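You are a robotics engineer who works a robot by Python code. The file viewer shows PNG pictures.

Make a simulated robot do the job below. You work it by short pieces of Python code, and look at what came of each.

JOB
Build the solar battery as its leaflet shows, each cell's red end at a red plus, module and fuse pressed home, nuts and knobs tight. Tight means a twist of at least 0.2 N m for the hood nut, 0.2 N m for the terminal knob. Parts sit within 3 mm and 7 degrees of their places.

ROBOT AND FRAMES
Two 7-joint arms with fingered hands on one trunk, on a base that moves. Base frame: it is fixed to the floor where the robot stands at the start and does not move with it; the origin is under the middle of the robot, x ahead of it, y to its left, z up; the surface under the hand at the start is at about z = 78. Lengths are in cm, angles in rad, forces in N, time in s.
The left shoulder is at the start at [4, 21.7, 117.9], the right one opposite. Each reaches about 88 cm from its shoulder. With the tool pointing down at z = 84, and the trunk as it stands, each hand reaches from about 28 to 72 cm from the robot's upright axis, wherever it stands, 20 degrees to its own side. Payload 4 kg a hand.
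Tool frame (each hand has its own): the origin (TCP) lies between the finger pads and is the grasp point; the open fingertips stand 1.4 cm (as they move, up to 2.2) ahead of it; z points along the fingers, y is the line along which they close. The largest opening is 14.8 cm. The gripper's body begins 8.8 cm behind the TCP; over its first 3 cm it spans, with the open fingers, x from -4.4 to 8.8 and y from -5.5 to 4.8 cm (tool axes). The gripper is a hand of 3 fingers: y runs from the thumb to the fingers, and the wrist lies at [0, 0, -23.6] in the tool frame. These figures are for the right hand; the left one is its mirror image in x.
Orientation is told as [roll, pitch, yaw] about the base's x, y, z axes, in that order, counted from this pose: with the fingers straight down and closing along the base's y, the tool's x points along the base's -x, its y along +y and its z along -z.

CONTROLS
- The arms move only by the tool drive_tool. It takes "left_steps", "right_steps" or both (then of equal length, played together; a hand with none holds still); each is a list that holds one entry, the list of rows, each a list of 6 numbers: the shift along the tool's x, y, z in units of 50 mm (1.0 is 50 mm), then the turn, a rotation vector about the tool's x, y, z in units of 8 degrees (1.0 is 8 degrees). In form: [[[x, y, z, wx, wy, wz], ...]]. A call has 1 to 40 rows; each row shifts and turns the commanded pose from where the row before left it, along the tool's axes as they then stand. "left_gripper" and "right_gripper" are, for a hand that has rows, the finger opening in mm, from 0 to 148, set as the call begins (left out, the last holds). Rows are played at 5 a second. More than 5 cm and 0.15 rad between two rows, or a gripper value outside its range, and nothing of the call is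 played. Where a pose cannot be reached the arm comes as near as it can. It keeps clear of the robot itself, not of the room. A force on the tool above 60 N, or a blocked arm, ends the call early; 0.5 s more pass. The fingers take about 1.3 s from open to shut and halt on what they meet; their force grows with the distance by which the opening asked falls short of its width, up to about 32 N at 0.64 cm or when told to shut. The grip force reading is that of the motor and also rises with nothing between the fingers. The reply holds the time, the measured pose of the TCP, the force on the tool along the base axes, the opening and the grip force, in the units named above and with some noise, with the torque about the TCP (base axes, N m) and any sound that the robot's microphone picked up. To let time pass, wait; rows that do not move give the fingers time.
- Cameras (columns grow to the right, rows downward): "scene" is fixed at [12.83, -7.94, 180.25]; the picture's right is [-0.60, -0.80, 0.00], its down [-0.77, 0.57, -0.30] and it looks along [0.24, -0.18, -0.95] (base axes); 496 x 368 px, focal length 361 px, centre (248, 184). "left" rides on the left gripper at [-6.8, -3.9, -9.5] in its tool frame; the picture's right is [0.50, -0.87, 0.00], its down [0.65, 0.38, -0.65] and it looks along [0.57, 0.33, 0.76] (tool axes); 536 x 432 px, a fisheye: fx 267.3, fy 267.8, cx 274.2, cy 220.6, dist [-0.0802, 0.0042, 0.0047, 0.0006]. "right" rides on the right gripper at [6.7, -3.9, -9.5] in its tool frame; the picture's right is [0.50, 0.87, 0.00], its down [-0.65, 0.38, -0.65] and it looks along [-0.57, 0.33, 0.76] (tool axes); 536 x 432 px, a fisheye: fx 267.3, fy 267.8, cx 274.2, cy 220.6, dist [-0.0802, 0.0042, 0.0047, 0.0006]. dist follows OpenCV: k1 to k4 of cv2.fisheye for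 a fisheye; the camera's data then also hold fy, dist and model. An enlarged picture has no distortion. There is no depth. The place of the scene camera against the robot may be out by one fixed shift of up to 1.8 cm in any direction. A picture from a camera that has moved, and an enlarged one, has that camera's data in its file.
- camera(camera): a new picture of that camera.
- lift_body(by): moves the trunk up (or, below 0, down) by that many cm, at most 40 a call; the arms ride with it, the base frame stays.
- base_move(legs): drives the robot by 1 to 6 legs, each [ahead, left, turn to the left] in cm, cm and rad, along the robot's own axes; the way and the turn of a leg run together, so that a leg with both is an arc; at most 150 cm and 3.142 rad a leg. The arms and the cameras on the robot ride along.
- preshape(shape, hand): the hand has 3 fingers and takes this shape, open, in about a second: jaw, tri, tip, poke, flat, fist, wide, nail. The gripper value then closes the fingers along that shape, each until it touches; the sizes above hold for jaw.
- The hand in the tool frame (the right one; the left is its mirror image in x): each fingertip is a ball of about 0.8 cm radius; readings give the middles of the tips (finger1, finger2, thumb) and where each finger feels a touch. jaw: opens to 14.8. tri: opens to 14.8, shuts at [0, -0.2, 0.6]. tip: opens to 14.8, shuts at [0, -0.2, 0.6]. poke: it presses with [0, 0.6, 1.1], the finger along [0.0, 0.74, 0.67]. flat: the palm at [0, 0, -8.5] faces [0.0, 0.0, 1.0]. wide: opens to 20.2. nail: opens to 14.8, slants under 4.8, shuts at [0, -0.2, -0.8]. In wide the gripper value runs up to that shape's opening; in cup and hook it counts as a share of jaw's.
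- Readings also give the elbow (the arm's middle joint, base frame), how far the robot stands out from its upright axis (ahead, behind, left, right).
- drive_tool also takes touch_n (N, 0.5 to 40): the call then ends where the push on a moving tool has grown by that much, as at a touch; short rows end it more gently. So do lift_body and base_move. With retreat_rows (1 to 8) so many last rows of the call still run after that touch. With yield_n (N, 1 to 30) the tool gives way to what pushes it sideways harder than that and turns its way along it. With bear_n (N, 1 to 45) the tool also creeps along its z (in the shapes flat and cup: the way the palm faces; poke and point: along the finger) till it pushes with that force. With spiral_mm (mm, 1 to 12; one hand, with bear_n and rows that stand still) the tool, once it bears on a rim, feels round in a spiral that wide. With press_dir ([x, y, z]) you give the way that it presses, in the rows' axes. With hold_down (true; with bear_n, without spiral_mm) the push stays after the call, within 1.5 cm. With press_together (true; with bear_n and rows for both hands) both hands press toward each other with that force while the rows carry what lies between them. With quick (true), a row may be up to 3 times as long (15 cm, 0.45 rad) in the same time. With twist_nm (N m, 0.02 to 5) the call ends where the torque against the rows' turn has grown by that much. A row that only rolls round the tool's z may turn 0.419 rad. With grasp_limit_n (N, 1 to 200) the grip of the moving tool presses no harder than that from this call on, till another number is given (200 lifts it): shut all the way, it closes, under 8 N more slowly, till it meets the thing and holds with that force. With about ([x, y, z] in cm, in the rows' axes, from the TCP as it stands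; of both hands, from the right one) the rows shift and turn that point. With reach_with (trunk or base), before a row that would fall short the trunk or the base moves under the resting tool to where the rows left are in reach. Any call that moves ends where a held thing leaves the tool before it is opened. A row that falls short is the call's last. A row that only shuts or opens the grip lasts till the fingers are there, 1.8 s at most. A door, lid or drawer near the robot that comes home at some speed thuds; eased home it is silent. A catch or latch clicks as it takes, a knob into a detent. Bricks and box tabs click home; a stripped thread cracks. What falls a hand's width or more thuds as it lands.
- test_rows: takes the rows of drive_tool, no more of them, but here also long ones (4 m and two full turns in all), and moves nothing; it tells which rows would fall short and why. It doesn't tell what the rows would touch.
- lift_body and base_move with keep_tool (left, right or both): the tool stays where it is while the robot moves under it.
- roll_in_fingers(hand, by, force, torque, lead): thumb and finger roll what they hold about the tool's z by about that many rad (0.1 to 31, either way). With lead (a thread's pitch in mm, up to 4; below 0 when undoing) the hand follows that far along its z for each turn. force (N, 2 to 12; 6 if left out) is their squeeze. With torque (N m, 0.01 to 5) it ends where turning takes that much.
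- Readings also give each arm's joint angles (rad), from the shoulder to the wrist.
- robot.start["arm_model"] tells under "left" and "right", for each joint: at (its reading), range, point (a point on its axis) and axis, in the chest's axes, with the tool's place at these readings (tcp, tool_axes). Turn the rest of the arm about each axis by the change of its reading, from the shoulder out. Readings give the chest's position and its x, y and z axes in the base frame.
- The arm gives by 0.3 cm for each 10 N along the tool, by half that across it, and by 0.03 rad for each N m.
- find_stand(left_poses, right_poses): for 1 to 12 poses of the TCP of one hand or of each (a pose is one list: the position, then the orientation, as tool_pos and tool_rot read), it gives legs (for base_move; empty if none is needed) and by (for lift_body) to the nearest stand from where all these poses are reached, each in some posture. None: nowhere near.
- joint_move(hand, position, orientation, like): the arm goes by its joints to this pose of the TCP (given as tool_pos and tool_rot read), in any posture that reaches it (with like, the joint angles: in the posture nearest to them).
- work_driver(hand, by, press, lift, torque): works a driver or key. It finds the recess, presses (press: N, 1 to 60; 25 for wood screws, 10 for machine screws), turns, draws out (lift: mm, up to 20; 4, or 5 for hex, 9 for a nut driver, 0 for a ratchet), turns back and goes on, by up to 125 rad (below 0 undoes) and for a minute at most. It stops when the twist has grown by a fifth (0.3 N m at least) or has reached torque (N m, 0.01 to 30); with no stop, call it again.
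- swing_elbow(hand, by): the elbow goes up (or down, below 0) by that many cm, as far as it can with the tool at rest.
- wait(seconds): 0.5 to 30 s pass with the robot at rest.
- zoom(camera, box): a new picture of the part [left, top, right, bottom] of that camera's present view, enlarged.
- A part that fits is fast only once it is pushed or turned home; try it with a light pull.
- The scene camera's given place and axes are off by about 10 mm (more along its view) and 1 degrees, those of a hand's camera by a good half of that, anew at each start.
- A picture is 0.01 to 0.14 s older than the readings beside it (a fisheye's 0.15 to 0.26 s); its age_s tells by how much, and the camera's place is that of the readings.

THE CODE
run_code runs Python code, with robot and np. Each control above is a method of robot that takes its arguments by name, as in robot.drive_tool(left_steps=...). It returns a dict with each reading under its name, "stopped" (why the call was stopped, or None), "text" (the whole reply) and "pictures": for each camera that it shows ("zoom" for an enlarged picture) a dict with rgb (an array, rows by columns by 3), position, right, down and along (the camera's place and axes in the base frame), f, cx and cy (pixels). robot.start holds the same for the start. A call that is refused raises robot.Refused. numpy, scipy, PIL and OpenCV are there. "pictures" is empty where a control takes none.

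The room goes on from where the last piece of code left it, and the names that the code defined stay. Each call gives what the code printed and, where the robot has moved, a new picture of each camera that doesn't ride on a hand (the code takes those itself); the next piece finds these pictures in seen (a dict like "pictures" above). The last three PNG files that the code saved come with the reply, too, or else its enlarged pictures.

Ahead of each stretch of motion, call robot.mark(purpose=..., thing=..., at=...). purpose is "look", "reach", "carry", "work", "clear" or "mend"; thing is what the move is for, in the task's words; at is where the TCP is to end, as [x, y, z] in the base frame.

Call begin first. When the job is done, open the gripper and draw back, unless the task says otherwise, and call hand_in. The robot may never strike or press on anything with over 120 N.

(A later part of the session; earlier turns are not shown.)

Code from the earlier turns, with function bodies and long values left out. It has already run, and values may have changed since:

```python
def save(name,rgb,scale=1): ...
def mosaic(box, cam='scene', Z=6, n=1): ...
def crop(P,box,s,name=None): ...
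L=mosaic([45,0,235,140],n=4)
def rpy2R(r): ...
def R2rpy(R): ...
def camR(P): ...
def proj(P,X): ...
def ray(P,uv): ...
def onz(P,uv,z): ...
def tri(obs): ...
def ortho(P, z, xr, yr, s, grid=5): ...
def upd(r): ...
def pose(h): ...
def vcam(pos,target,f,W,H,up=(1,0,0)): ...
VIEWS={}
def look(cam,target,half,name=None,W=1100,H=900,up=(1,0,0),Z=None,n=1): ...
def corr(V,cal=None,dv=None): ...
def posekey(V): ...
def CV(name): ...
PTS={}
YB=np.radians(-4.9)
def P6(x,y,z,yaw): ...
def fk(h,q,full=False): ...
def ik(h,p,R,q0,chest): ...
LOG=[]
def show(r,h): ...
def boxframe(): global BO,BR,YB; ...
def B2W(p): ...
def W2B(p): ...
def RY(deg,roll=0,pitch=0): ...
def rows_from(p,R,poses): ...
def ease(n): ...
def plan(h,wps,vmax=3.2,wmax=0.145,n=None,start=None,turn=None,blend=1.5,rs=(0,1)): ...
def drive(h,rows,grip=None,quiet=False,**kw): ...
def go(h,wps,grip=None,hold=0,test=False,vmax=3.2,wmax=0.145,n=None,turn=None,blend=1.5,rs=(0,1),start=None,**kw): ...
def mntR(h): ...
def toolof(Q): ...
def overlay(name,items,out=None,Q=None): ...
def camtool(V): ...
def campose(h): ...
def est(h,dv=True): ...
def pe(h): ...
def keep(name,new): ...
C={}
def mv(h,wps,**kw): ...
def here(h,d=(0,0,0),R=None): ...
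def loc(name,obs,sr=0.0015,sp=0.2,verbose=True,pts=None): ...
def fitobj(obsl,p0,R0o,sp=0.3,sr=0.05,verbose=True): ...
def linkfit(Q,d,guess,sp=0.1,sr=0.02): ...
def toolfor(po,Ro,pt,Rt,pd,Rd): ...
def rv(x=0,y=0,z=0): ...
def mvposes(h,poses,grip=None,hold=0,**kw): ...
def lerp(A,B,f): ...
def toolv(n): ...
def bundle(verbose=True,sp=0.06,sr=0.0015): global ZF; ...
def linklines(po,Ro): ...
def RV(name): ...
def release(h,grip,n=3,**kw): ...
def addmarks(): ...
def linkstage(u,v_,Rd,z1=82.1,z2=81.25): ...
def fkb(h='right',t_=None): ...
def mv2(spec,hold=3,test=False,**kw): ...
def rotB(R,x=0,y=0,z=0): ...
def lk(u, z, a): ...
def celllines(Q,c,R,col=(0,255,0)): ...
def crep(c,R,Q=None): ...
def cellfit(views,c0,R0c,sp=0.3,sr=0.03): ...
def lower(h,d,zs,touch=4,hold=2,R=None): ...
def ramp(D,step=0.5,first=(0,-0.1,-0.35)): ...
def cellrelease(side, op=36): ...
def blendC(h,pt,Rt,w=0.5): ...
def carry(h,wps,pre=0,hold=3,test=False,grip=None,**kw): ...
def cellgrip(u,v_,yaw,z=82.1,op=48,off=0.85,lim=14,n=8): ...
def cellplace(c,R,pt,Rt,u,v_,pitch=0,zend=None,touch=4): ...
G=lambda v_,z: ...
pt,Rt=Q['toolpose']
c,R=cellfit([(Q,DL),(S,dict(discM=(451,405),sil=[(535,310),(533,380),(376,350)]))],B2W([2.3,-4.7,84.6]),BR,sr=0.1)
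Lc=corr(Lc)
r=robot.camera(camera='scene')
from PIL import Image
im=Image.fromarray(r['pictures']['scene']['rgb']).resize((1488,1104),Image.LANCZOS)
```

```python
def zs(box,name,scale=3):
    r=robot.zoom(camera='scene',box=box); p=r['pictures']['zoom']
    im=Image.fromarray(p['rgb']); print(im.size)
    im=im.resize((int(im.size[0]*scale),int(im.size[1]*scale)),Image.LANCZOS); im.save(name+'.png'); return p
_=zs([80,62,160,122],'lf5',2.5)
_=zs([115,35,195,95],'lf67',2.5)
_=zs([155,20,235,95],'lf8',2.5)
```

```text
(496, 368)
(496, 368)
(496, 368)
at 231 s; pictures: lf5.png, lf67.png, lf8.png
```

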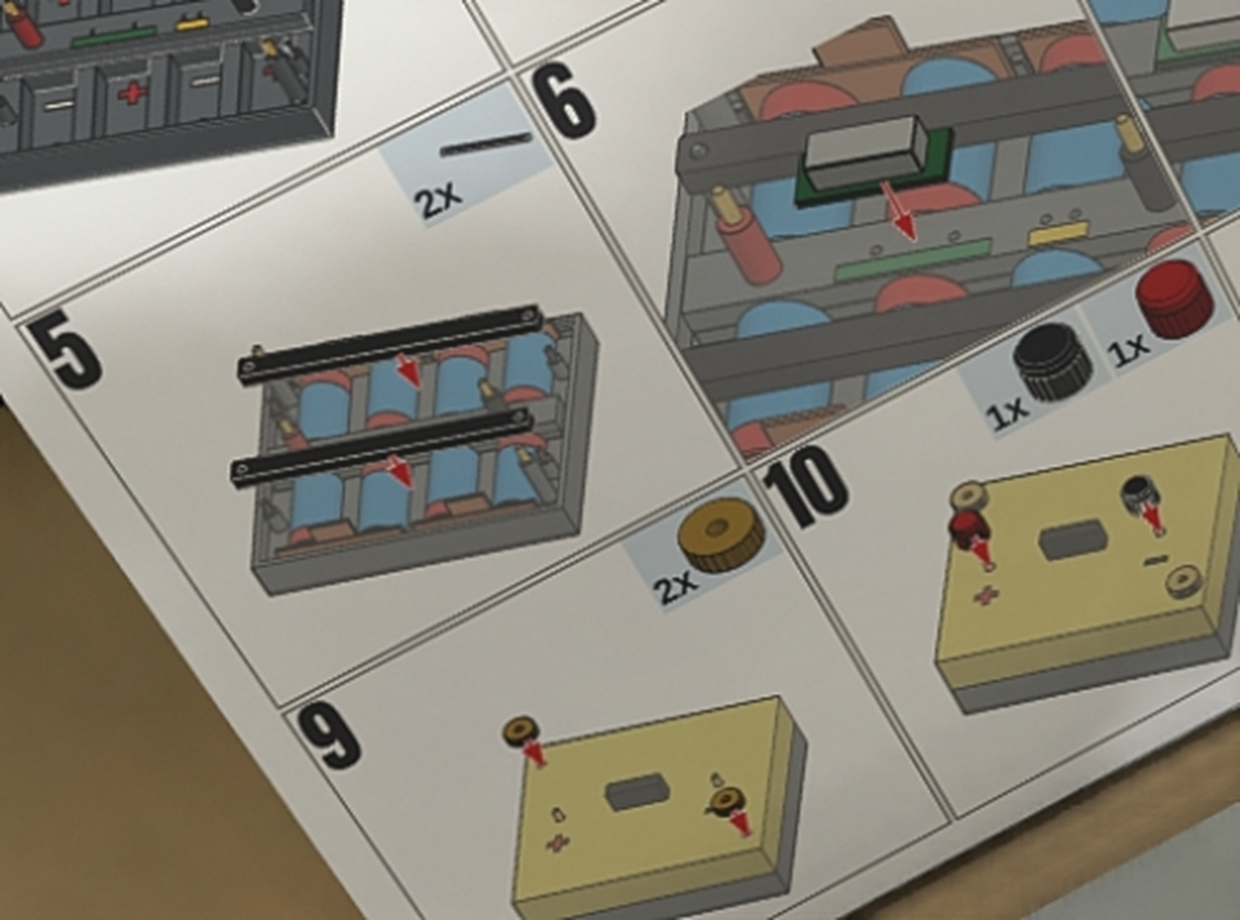

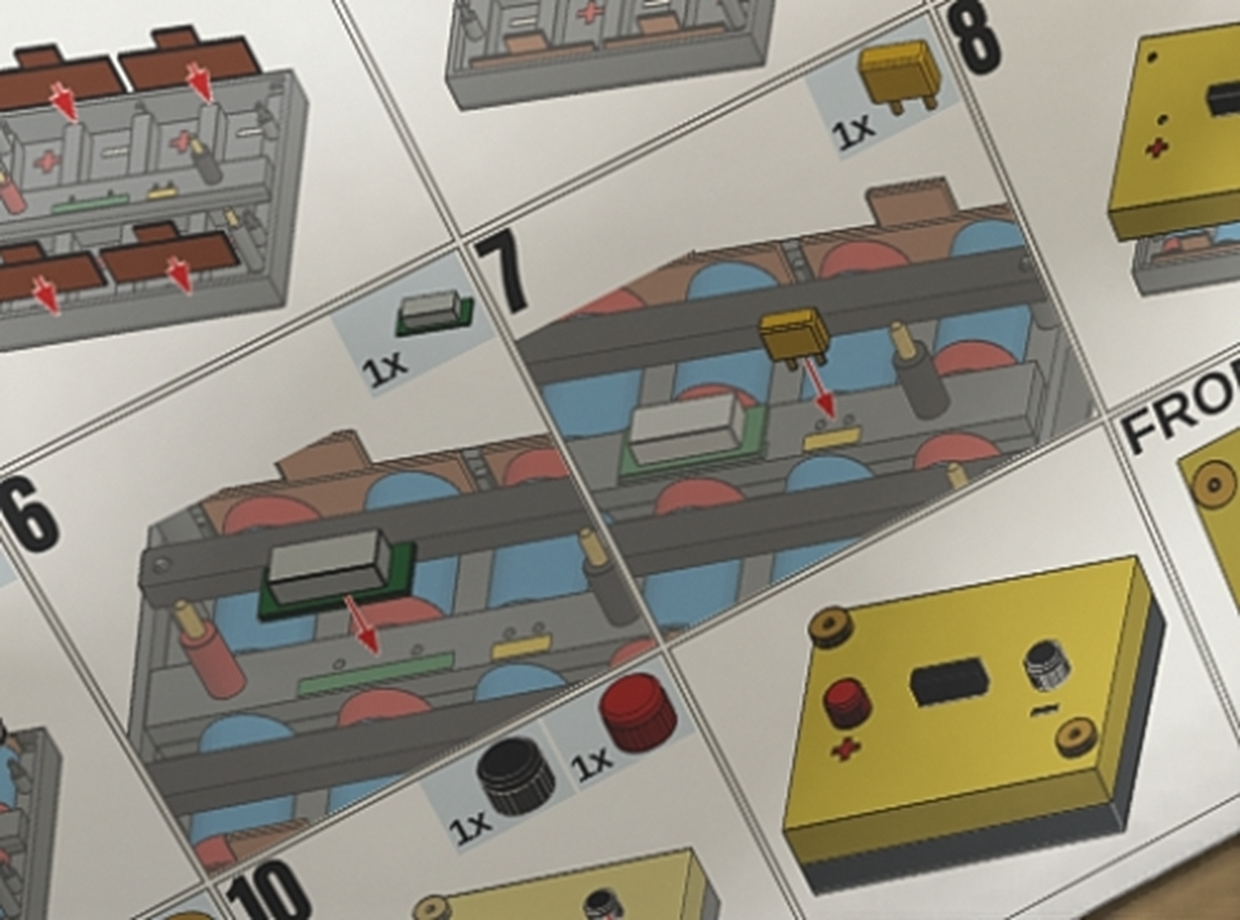

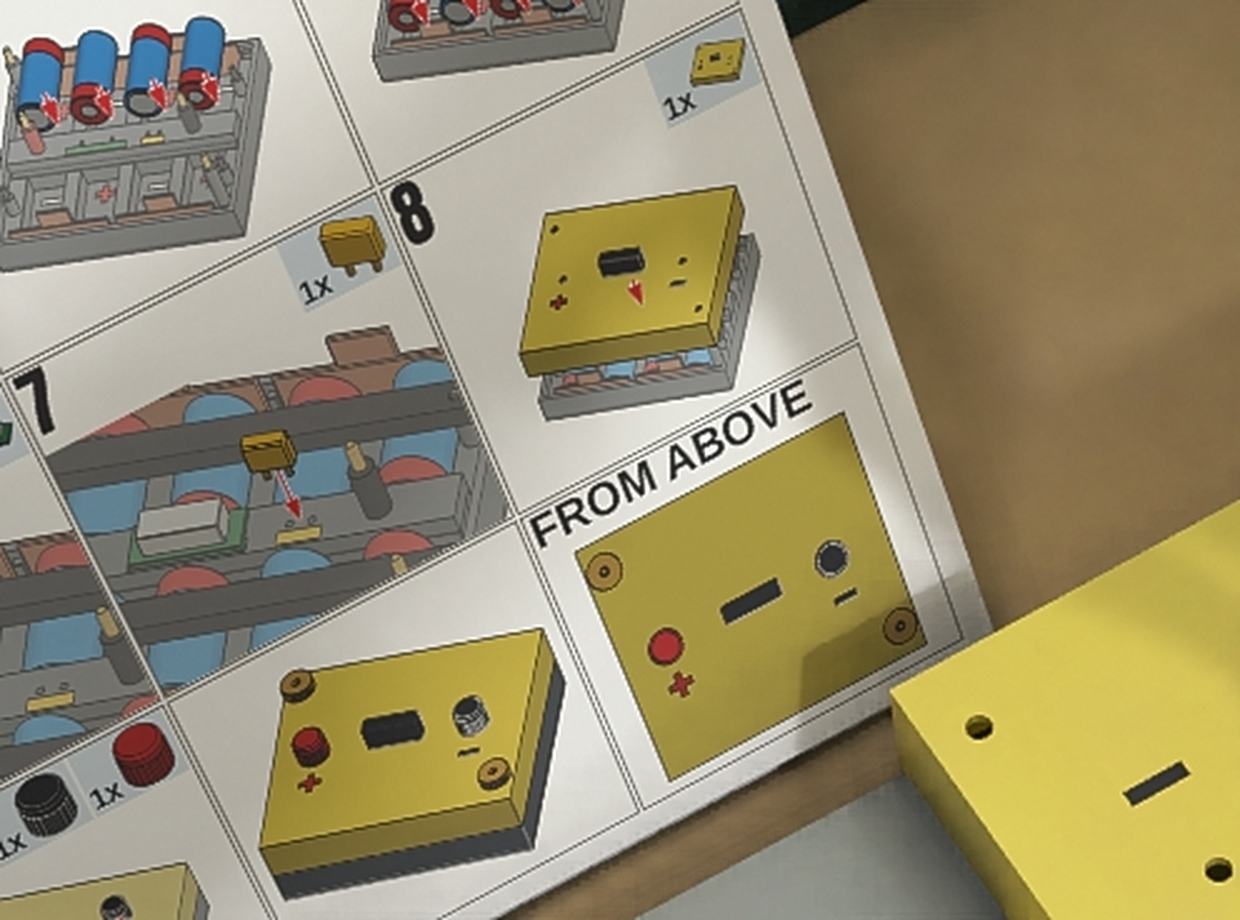

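```python
V=look('scene',B2W([-5,20.5,80.15]),12,'sb3',W=1400,H=900,n=2)
print(PTS['bar2L'],W2B(PTS['bar2L']))
```

```text
[64.818 -8.389 80.057] [-15.128  16.43   80.057]
at 231 s; pictures: sb3.png
```

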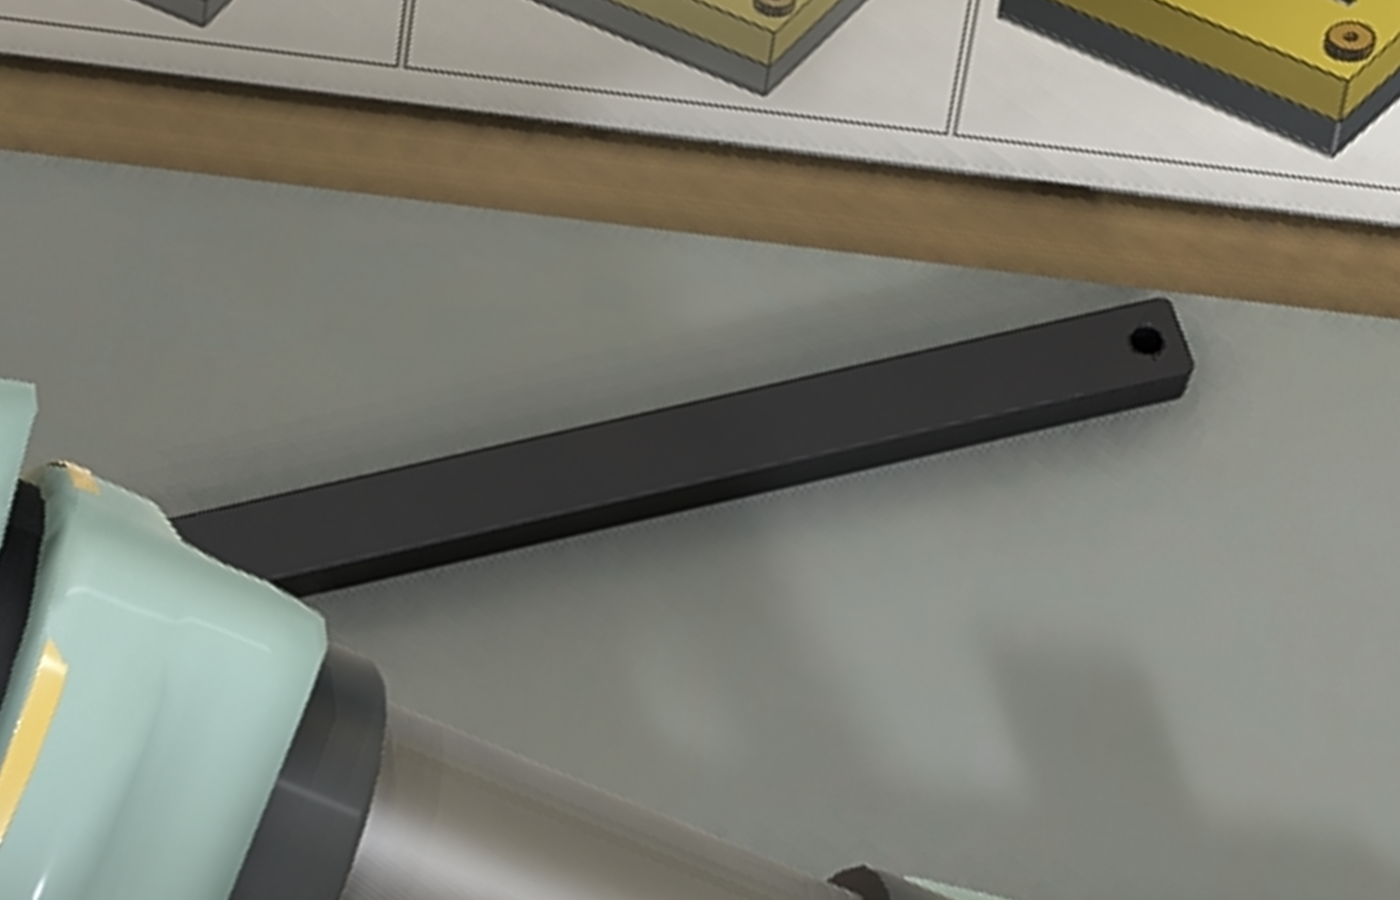

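```python
Q=CV('sb3')
for nm,uv,z in [('hole',(1146.5,340.5),80.1),('holeL',(1130,341),80.1),('holeR',(1163,341),80.1),('farE1',(172,519),80.1),('farE2',(1160,298),80.1),('nearE1',(290,577),80.1),('nearE2',(1180,371),80.1),('bot1',(305,596),79.05),('bot2',(1178,397),79.05),('end1',(1172,305),80.1),('end2',(1192,360),80.1)]:
    print(nm,np.round(W2B(onz(Q,[uv],z)[0]),2))
print(W2B(Q['position']))
for k in ['barN','barF','pFL','pFR','pNL','pNR','gFL','gNR','red','blk','h1','h2','f1','f2']: print(k,np.round(W2B(PTS[k]),2))
```

```text
hole [ 2.05 23.25 80.1 ]
holeL [ 1.75 23.2  80.1 ]
holeR [ 2.34 23.28 80.1 ]
farE1 [-14.63  17.43  80.1 ]
farE2 [ 2.25 24.15 80.1 ]
nearE1 [-12.5   16.58  80.1 ]
nearE2 [ 2.67 22.72 80.1 ]
bot1 [-12.21  16.79  79.05]
bot2 [ 2.81 22.79 79.05]
end1 [ 2.47 24.04 80.1 ]
end2 [ 2.88 22.97 80.1 ]
[-12.679 -35.98  182.198]
barN [-36.76  -7.84  80.16]
barF [-37.26  10.64  80.14]
pFL [-9.23  4.66 83.75]
pFR [ 9.22  4.66 83.77]
pNL [-9.23 -4.66 83.75]
pNR [ 9.22 -4.67 83.75]
gFL [-9.13  6.85 86.46]
gNR [ 9.11 -6.85 86.47]
red [-7.16  0.02 86.42]
blk [ 6.15 -0.   86.44]
h1 [-3.48 -0.   82.63]
h2 [-0.9  -0.01 82.64]
f1 [ 2.18 -0.01 82.63]
f2 [ 3.17 -0.01 82.63]
at 231 s; pictures: none, as the robot has not moved
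```

```python
V=look('left',PTS['pNL']-[0,0,0.5],2.0,'pegNL',W=800,H=800,up=(0,0,1),Z=6,n=2)
V=look('left',PTS['pFL']-[0,0,0.5],2.0,'pegFL',W=800,H=800,up=(0,0,1),Z=6,n=2)
V=look('left',PTS['pNR']-[0,0,0.5],2.5,'pegNR',W=800,H=800,up=(0,0,1),Z=6,n=2)
```

```text
at 231 s; pictures: pegNL.png, pegFL.png, pegNR.png
```

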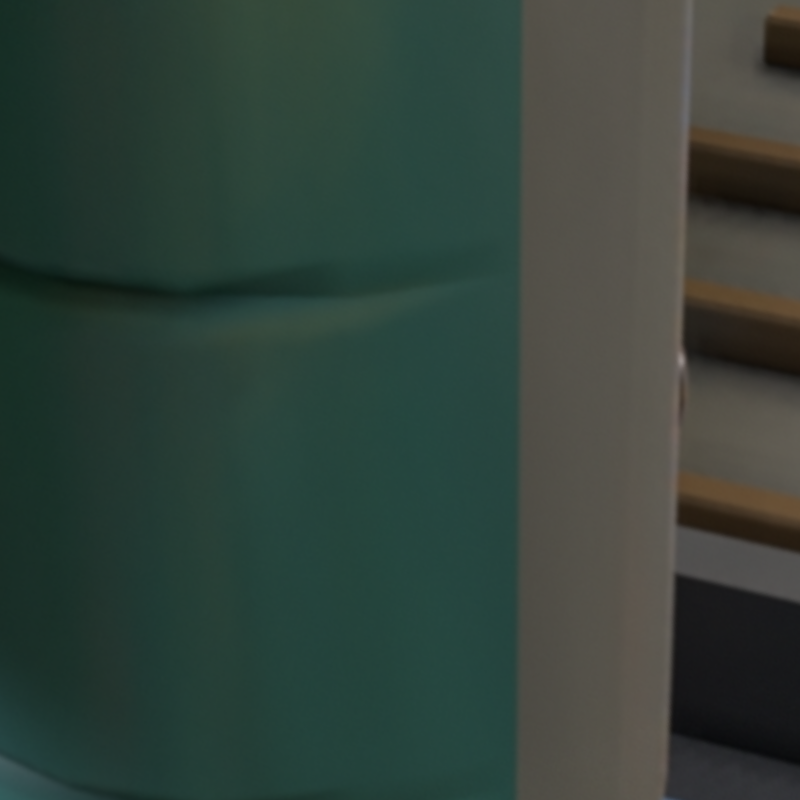

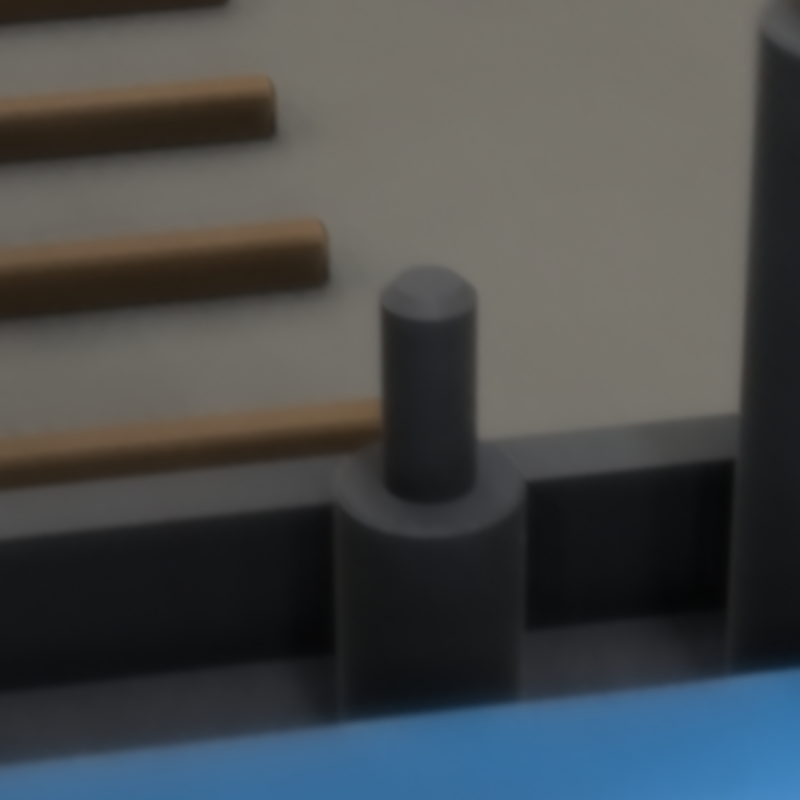

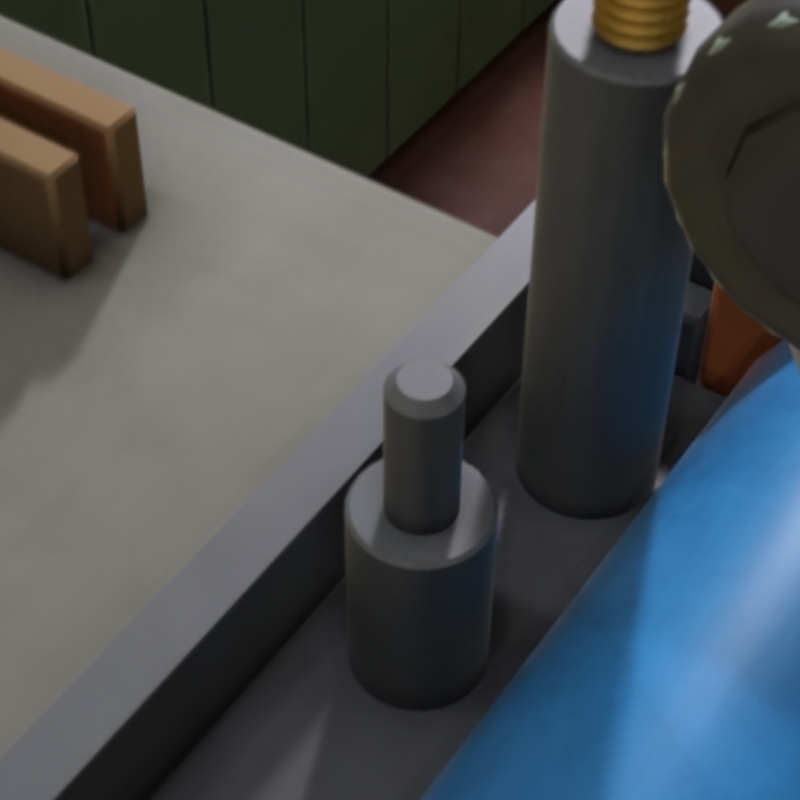

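```python
def two(rowsd,grips={},ends={},test=False,hold=3,**kw):
    n=max(len(r) for r in rowsd.values())
    a={h+'_steps':[r+[[0]*6]*(n-len(r)+hold)] for h,r in rowsd.items()}
    if test: print(n+hold,robot.test_rows(**a)['text']);return
    for h,g in grips.items(): a[h+'_gripper']=float(g)
    r=upd(robot.drive_tool(**a,**kw));LOG.append(r['text'])
    for h in rowsd:
        show(r,h);e=est(h,dv=False);C[h]=e if r['stopped'] else ends[h]
        print('   C',np.round(W2B(C[h][0]),2),'meas',np.round(W2B(e[0]),2),'rpy',np.round(np.degrees(R2rpy(e[1])-[0,0,YB]),2),'tips',r[h+'_fingertips'],'q',r[h+'_joint angles'])
    known=set(robot.start.keys())
    for l in r['text'].split('\n'):
        if l.split(':')[0] not in known and l.strip() and 'joints allow' not in l and not l.startswith('stopped'): print('   >>',l)
    return r
rel=[here('left',d) for d in((0,0,.02),(.1,0,.2),(.15,0,.8),(.15,0,1.9))]
endL=(B2W([-36.28,0.1,84.0]),RY(181.55))
rowsL=rows_from(*C['left'],rel)+plan('left',[B2W([0.7,-4.64,89.5]),B2W([-12,-4,89.8]),B2W([-32,-1.2,87.5]),endL],start=rel[-1],turn=np.pi,rs=(0.1,0.9))
endR=(B2W([-6.28,19.19,84.0]),RY(111.65))
rowsR=[[0]*6]*6+plan('right',[B2W([0,18,90.5]),endR],start=C['right'],turn=-np.radians(158),rs=(0,0.85),n=len(rowsL)-6)
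print(len(rowsL),len(rowsR),np.abs(np.array(rowsR)).max(0))
two({'left':rowsL,'right':rowsR},test=True)
```

```text
32 32 [0.32  0.32  0.346 0.    0.    0.944]
35 every row is in reach
left fingertips at the last pose, as now bent (base frame): [[49.9, 13.6, 83.4], [51.0, 13.5, 83.4], [50.5, 17.4, 83.4]]
right fingertips at the last pose, as now bent (base frame): [[66.5, -19.0, 83.4], [65.8, -16.5, 83.3], [68.5, -17.1, 83.3]]
at 231 s; pictures: scene
```

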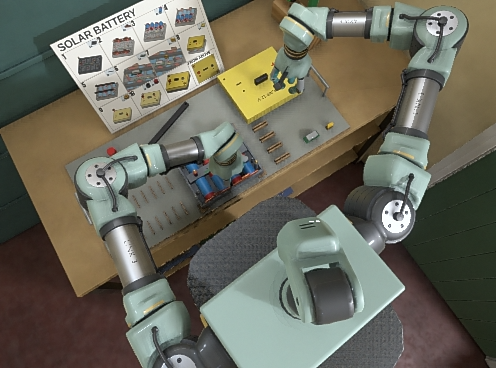

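```python
robot.mark(purpose='clear',thing='cell',at=[float(x) for x in rel[-1][0]])
r=mvposes('left',rel,grip=33)
endL=(B2W([-36.28,0.1,84.0]),RY(181.55))
rowsL=plan('left',[B2W([0.7,-4.64,89.5]),B2W([-12,-4,89.8]),B2W([-32,-1.2,87.5]),endL],start=C['left'],turn=np.pi,rs=(0.1,0.9))
rowsR=[[0]*6]*2+plan('right',[B2W([0,18,90.5]),endR],start=C['right'],turn=-np.radians(158),rs=(0,0.85),n=len(rowsL)-2)
robot.mark(purpose='reach',thing='bar',at=[float(x) for x in B2W([-6.28,19.19,80.5])])
r=two({'left':rowsL,'right':rowsR},grips={'right':35},ends={'left':endL,'right':endR})
V=look('right',B2W([-6.54,19.84,80.1]),12,'rb1',W=1400,H=1000,up=(0,0,1),Z=3)
V=look('scene',B2W([-3,9,82]),17,'sb4',W=1400,H=1200)
V=look('left',B2W([-37,1.4,80.1]),12,'lb1',W=1400,H=1000,up=(0,0,1),Z=3)
```

```text
t=233.2 left pos [42.37, -22.44, 84.11] rot [-0.11  0.   -6.25] F [-0.4, 0.3, -0.6] T [0.06, 0.05, -0.02] open 3.44 grip 0.0 stopped: None
   C [ 0.73 -4.64 84.27] meas [ 0.71 -4.75 84.09] rpy [-0.1  -0.02 -1.49] tips [[-2.12, 1.21, 0.57], [2.09, 1.16, 0.65], [-0.03, -2.58, 0.63]]
t=240.4 left pos [50.38, 13.87, 83.98] rot [  0.    -0.06 176.93] F [0.2, 0.1, 0.3] T [-0.01, 0.01, 0.0] open 3.34 grip 0.0 stopped: None
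   C [-36.28   0.1   84.  ] meas [-36.15   0.16  83.88] rpy [ -0.02  -0.12 181.73] tips [[-2.12, 1.21, 0.57], [2.09, 1.16, 0.65], [-0.06, -2.51, 0.57]] q [1.286, 0.89, -1.492, 1.899, -2.354, 1.803, 1.962]
t=240.4 right pos [67.17, -17.54, 83.8] rot [  0.    -0.06 106.46] F [0.9, 0.0, 0.2] T [0.02, 0.03, -0.02] open 3.54 grip 0.0 stopped: None
   C [-6.28 19.19 84.  ] meas [-6.11 19.5  83.78] rpy [ -0.03  -0.04 111.21] tips [[2.24, 1.35, 0.44], [-2.21, 1.31, 0.6], [0.12, -2.62, 0.58]] q [1.484, 0.087, -1.791, 0.855, -1.962, 1.595, 0.01]
   >> left_mean force: [0.01, 0.26, 0.03]
   >> right_mean force: [-0.3, -0.11, 0.15]
at 240 s; pictures: scene, rb1.png, sb4.png, lb1.png
```

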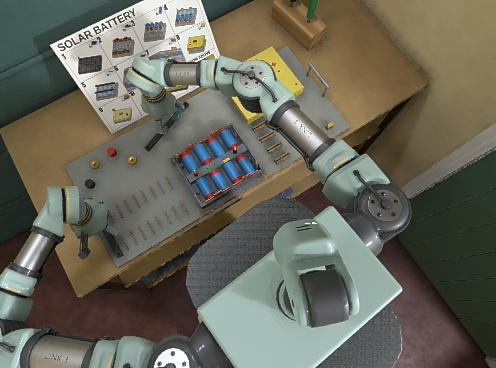

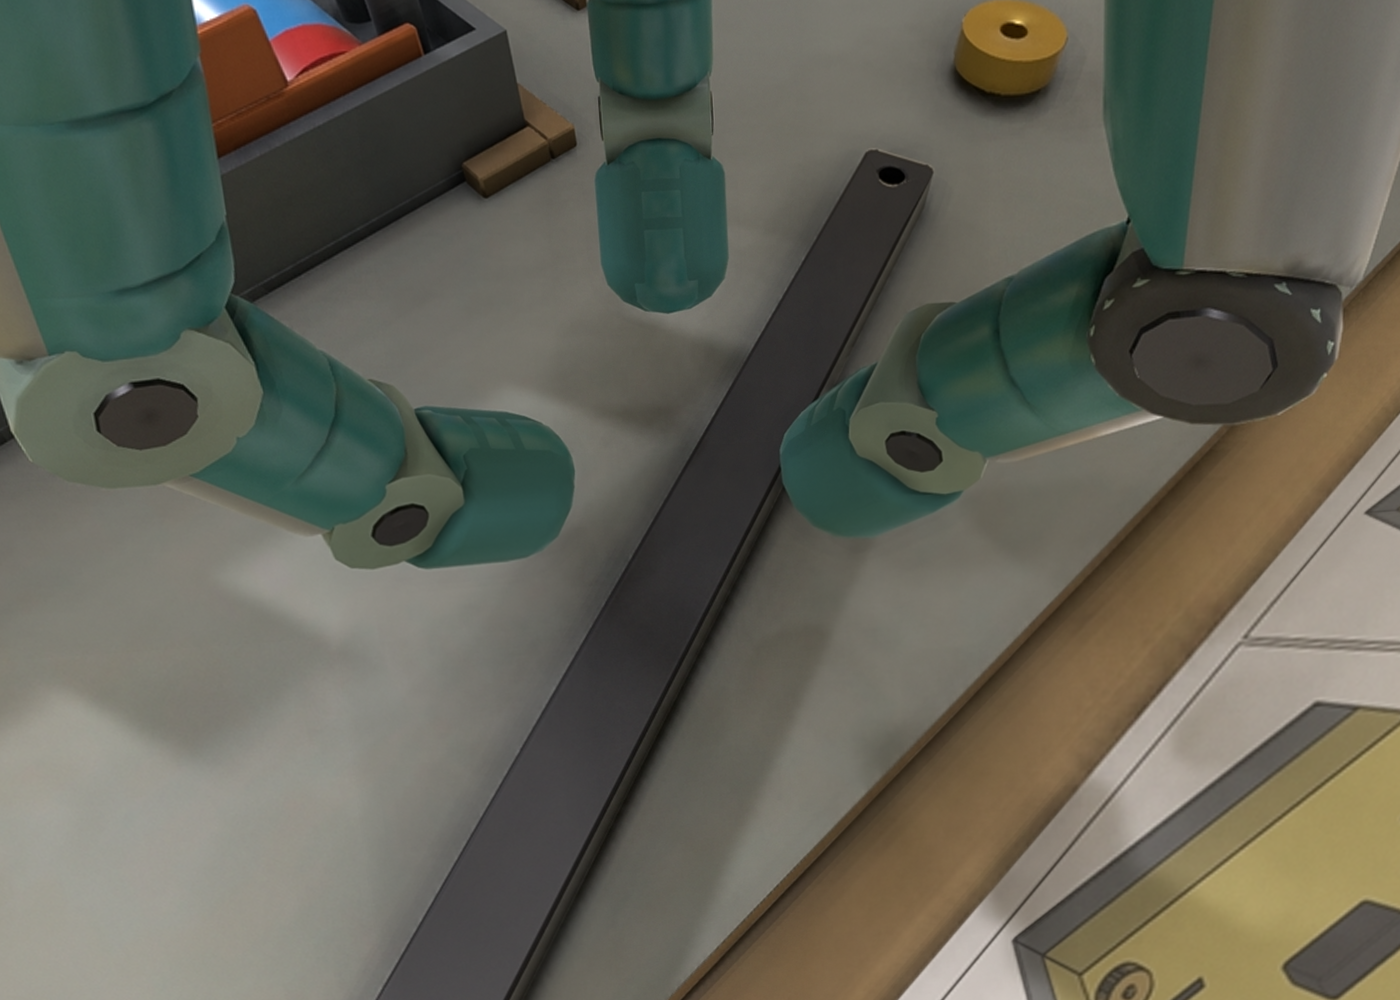

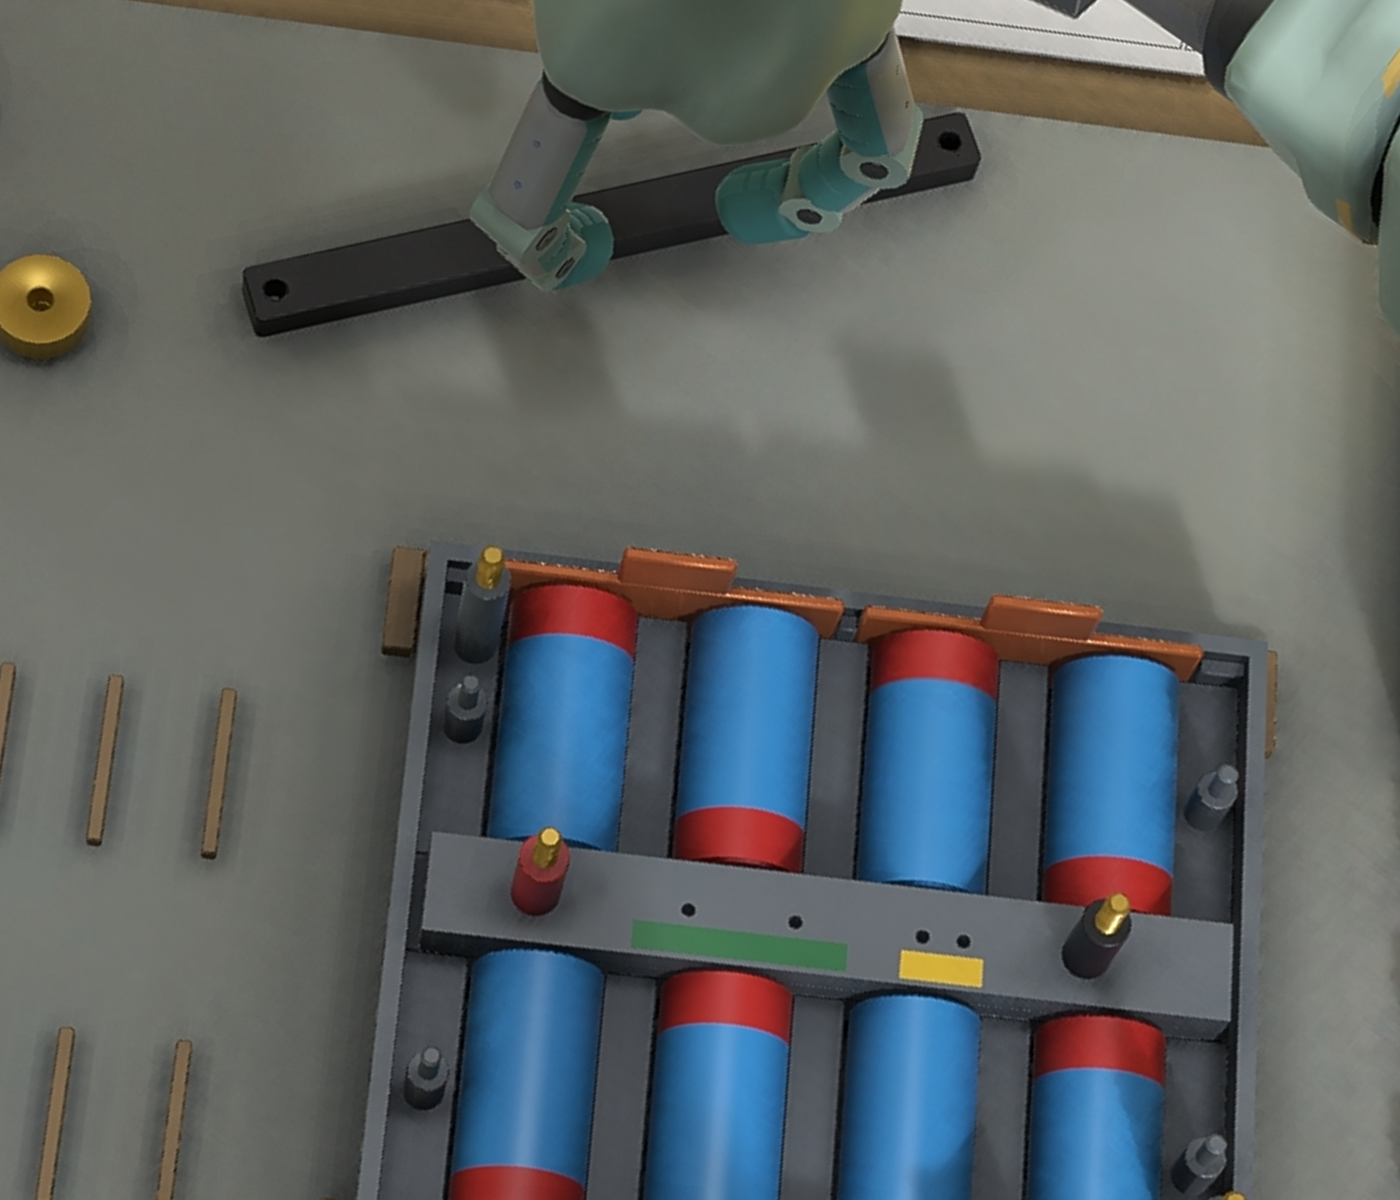

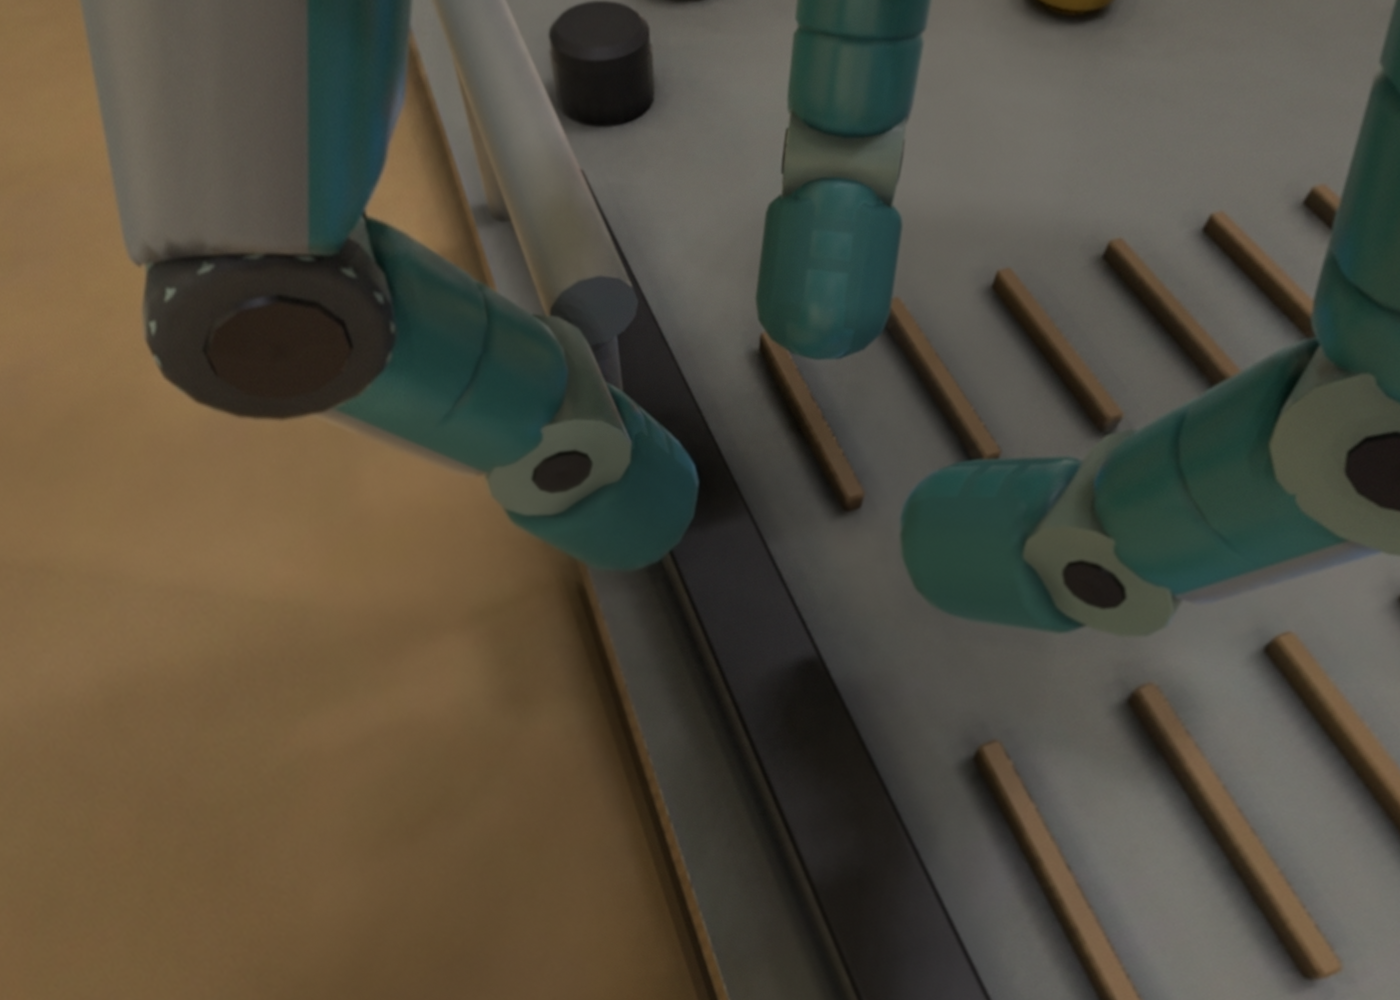

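```python
Qs=CV('sb4')
obs={'pFL':(470.5,683.5),'pFR':(1227,773),'pNL':(431.5,1056),'pNR':(1215,1144),'gFL':(492,555),'red':(549,836),'blk':(1119,902),'h1':(688,909.5),'h2':(795.5,922),'f1':(922.5,936.5),'f2':(963.5,941.5)}
for k,uv in obs.items(): print(k,np.round(proj(Qs,PTS[k])[0]-uv,1))
bL=onz(Qs,[(275,289)],80.15)[0];bR=onz(Qs,[(950,141)],80.15)[0];nA=onz(Qs,[(40.5,298)],80.35)[0]
print(W2B(bL),W2B(bR),np.linalg.norm(bL-bR),W2B(nA))
V=look('right',bR,4,'rb1b',W=800,H=800,up=(0,0,1),Z=5)
V=look('scene',B2W([-28,19,80.5]),11,'sk1',W=1400,H=1100,n=2)
V=look('left',PTS['barN'],4,'lb1b',W=800,H=800,up=(0,0,1),Z=5)
```

```text
pFL [-0.6  1. ]
pFR [ 0.  -0.2]
pNL [-0.6  0.5]
pNR [ 0.7 -1. ]
gFL [-0.4  1.2]
red [0.  1.2]
blk [-1.1  0.9]
h1 [-0.4  0.9]
h2 [-0.7  0.7]
f1 [-0.6  0.6]
f2 [-0.6  0.4]
[-15.115  16.394  80.15 ] [ 2.051 23.229 80.15 ] 18.47695352462726 [-20.943  15.219  80.35 ]
at 240 s; pictures: rb1b.png, sk1.png, lb1b.png
```

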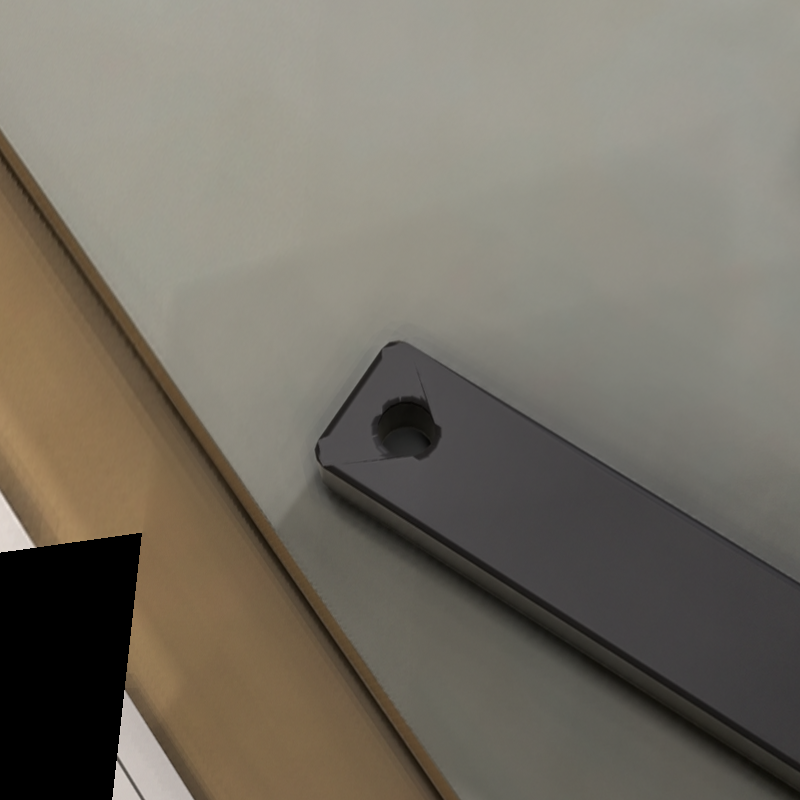

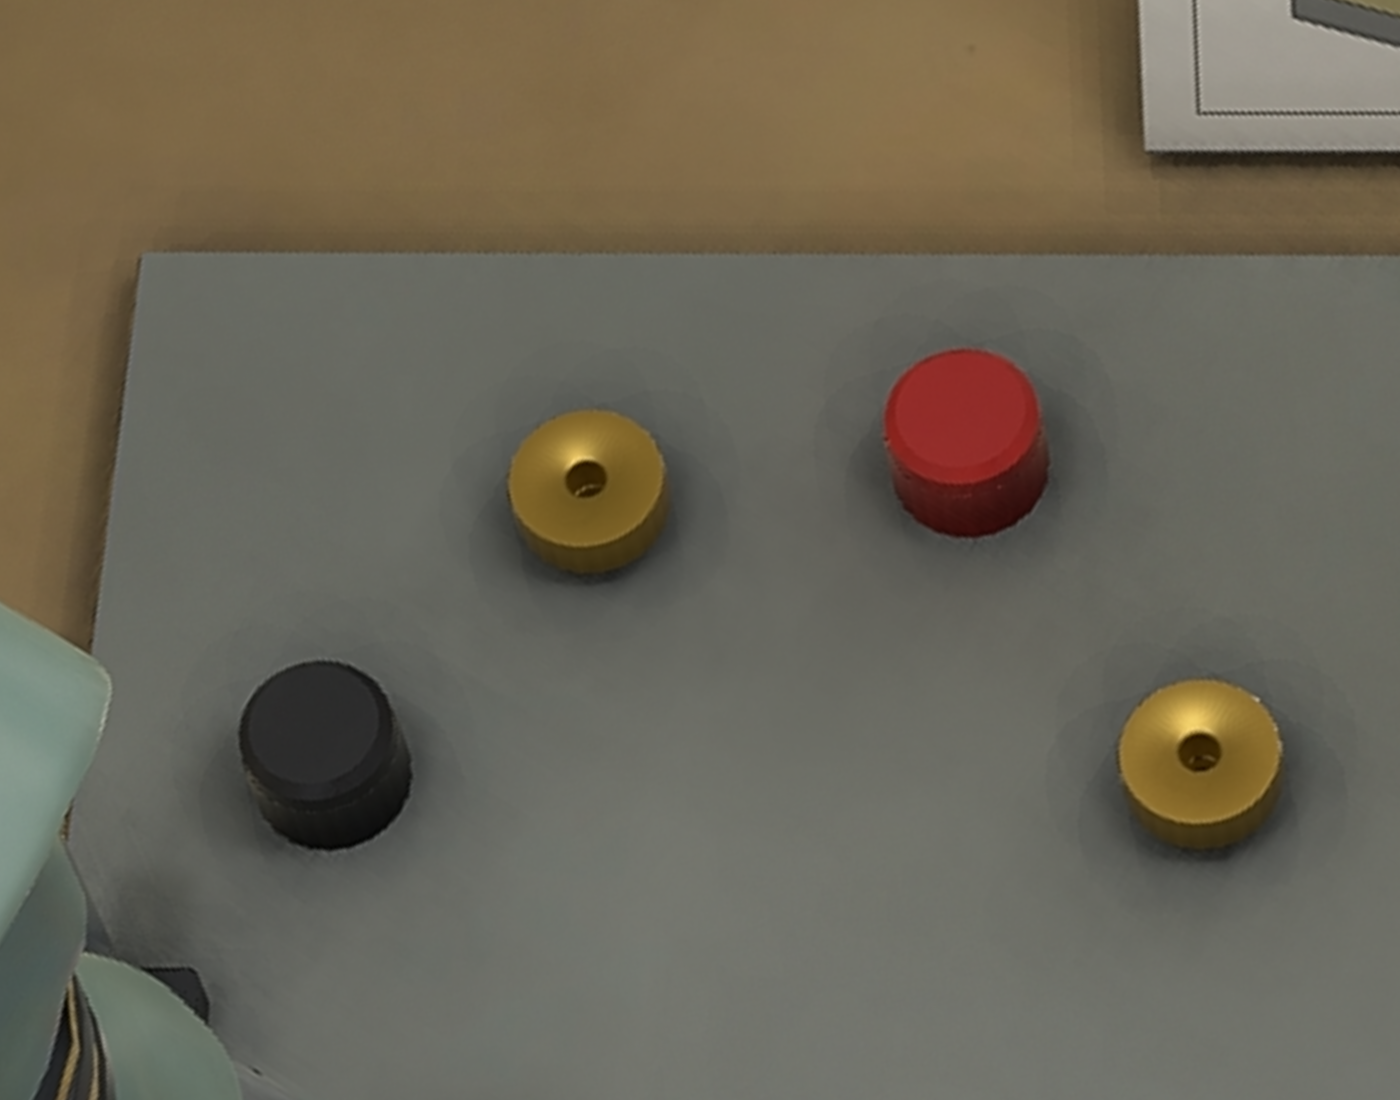

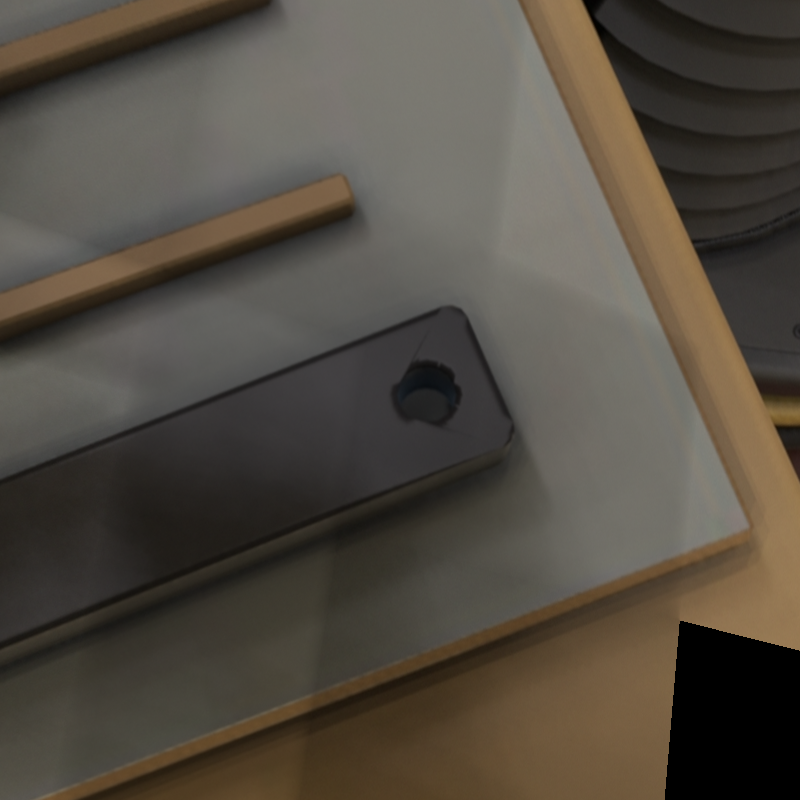

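```python
def xf(src,dst,uv):
    A,B=VIEWS[src],VIEWS[dst];return proj(B,np.array(B['position'])+ray(A,uv)[0]*20)[0]
PTS['bar2L']=bL;PTS['bar2R']=bR
Qk=CV('sk1')
print('nutA',tri([(Qk,(1199.5,751.5)),(CV('rb1'),(1013,30))]))
Qr=loc('rb1',{'bar2L':(891.5,176),'bar2R':xf('rb1b','rb1',(406.5,428)),'cFL':(503,28),'nutA':(1013,30)})
for nm,uv,z in [('nutA',(1199.5,751.5),80.3),('nutB',(586,479),80.3),('red',(963,408),81.2),('blk',(316,720),81.2),('nutAl',(1119,755),80.3),('nutAr',(1282,750),80.3),('nutAbot',(1201,850),79.05),('nutAtopn',(1200,823),80.3),('redl',(884,420),81.0),('redr',(1043,415),81.0),('redbot',(972,537),79.05),('redtopn',(965,484),81.0)]:
    print(nm,np.round(W2B(onz(Qk,[uv],z)[0]),2))
Ql=CV('lb1b');print('barN from left cam',W2B(onz(Ql,[(427.5,394)],80.15)[0]),W2B(PTS['barN']))
Ql=CV('lb1')
for uv in [(990,997),(720,460),(583,170),(860,990),(672,560)]: print(W2B(onz(Ql,[uv],80.15)[0]))
print('handle end',W2B(onz(Ql,[(595,309)],85.1)[0]))
```

```text
nutA (array([64.16 , -2.478, 80.182]), [0.007249847685230761, 0.007249847685243351])
loc rb1 d [-0.194  0.072  0.067] [ 0.002 -0.047 -0.122] res {'bar2L': [-0.8, -4.9], 'bar2R': [-1.6, -0.3], 'cFL': [1.0, 2.3], 'nutA': [1.6, 0.7]} 
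  tool box [-6.14 19.31 83.84] rpy [ -0.1  -0.  111.1]
nutA [-20.95  15.22  80.3 ]
nutB [-31.03  20.    80.3 ]
red [-24.9   20.84  81.2 ]
blk [-34.82  15.14  81.2 ]
nutAl [-22.2   15.14  80.3 ]
nutAr [-19.67  15.26  80.3 ]
nutAbot [-20.96  14.12  79.05]
nutAtopn [-20.89  13.98  80.3 ]
redl [-26.18  20.72  81.  ]
redr [-23.63  20.83  81.  ]
redbot [-24.88  19.67  79.05]
redtopn [-24.81  19.57  81.  ]
barN from left cam [-37.233  -7.96   80.15 ] [-36.762  -7.837  80.16 ]
[-36.482  -6.777  80.15 ]
[-36.811   2.135  80.15 ]
[-36.943  10.638  80.15 ]
[-37.981  -6.165  80.15 ]
[-38.239   0.51   80.15 ]
handle end [-38.772   1.437  85.1  ]
at 240 s; pictures: none, as the robot has not moved
```

```python
V=look('scene',B2W([-37,0,82]),12,'sl1',W=1200,H=1200,n=2)
V=look('left',B2W([-30,16,80.5]),11,'lk1',W=1300,H=800,up=(0,0,1),Z=5)
```

```text
at 240 s; pictures: sl1.png, lk1.png
```

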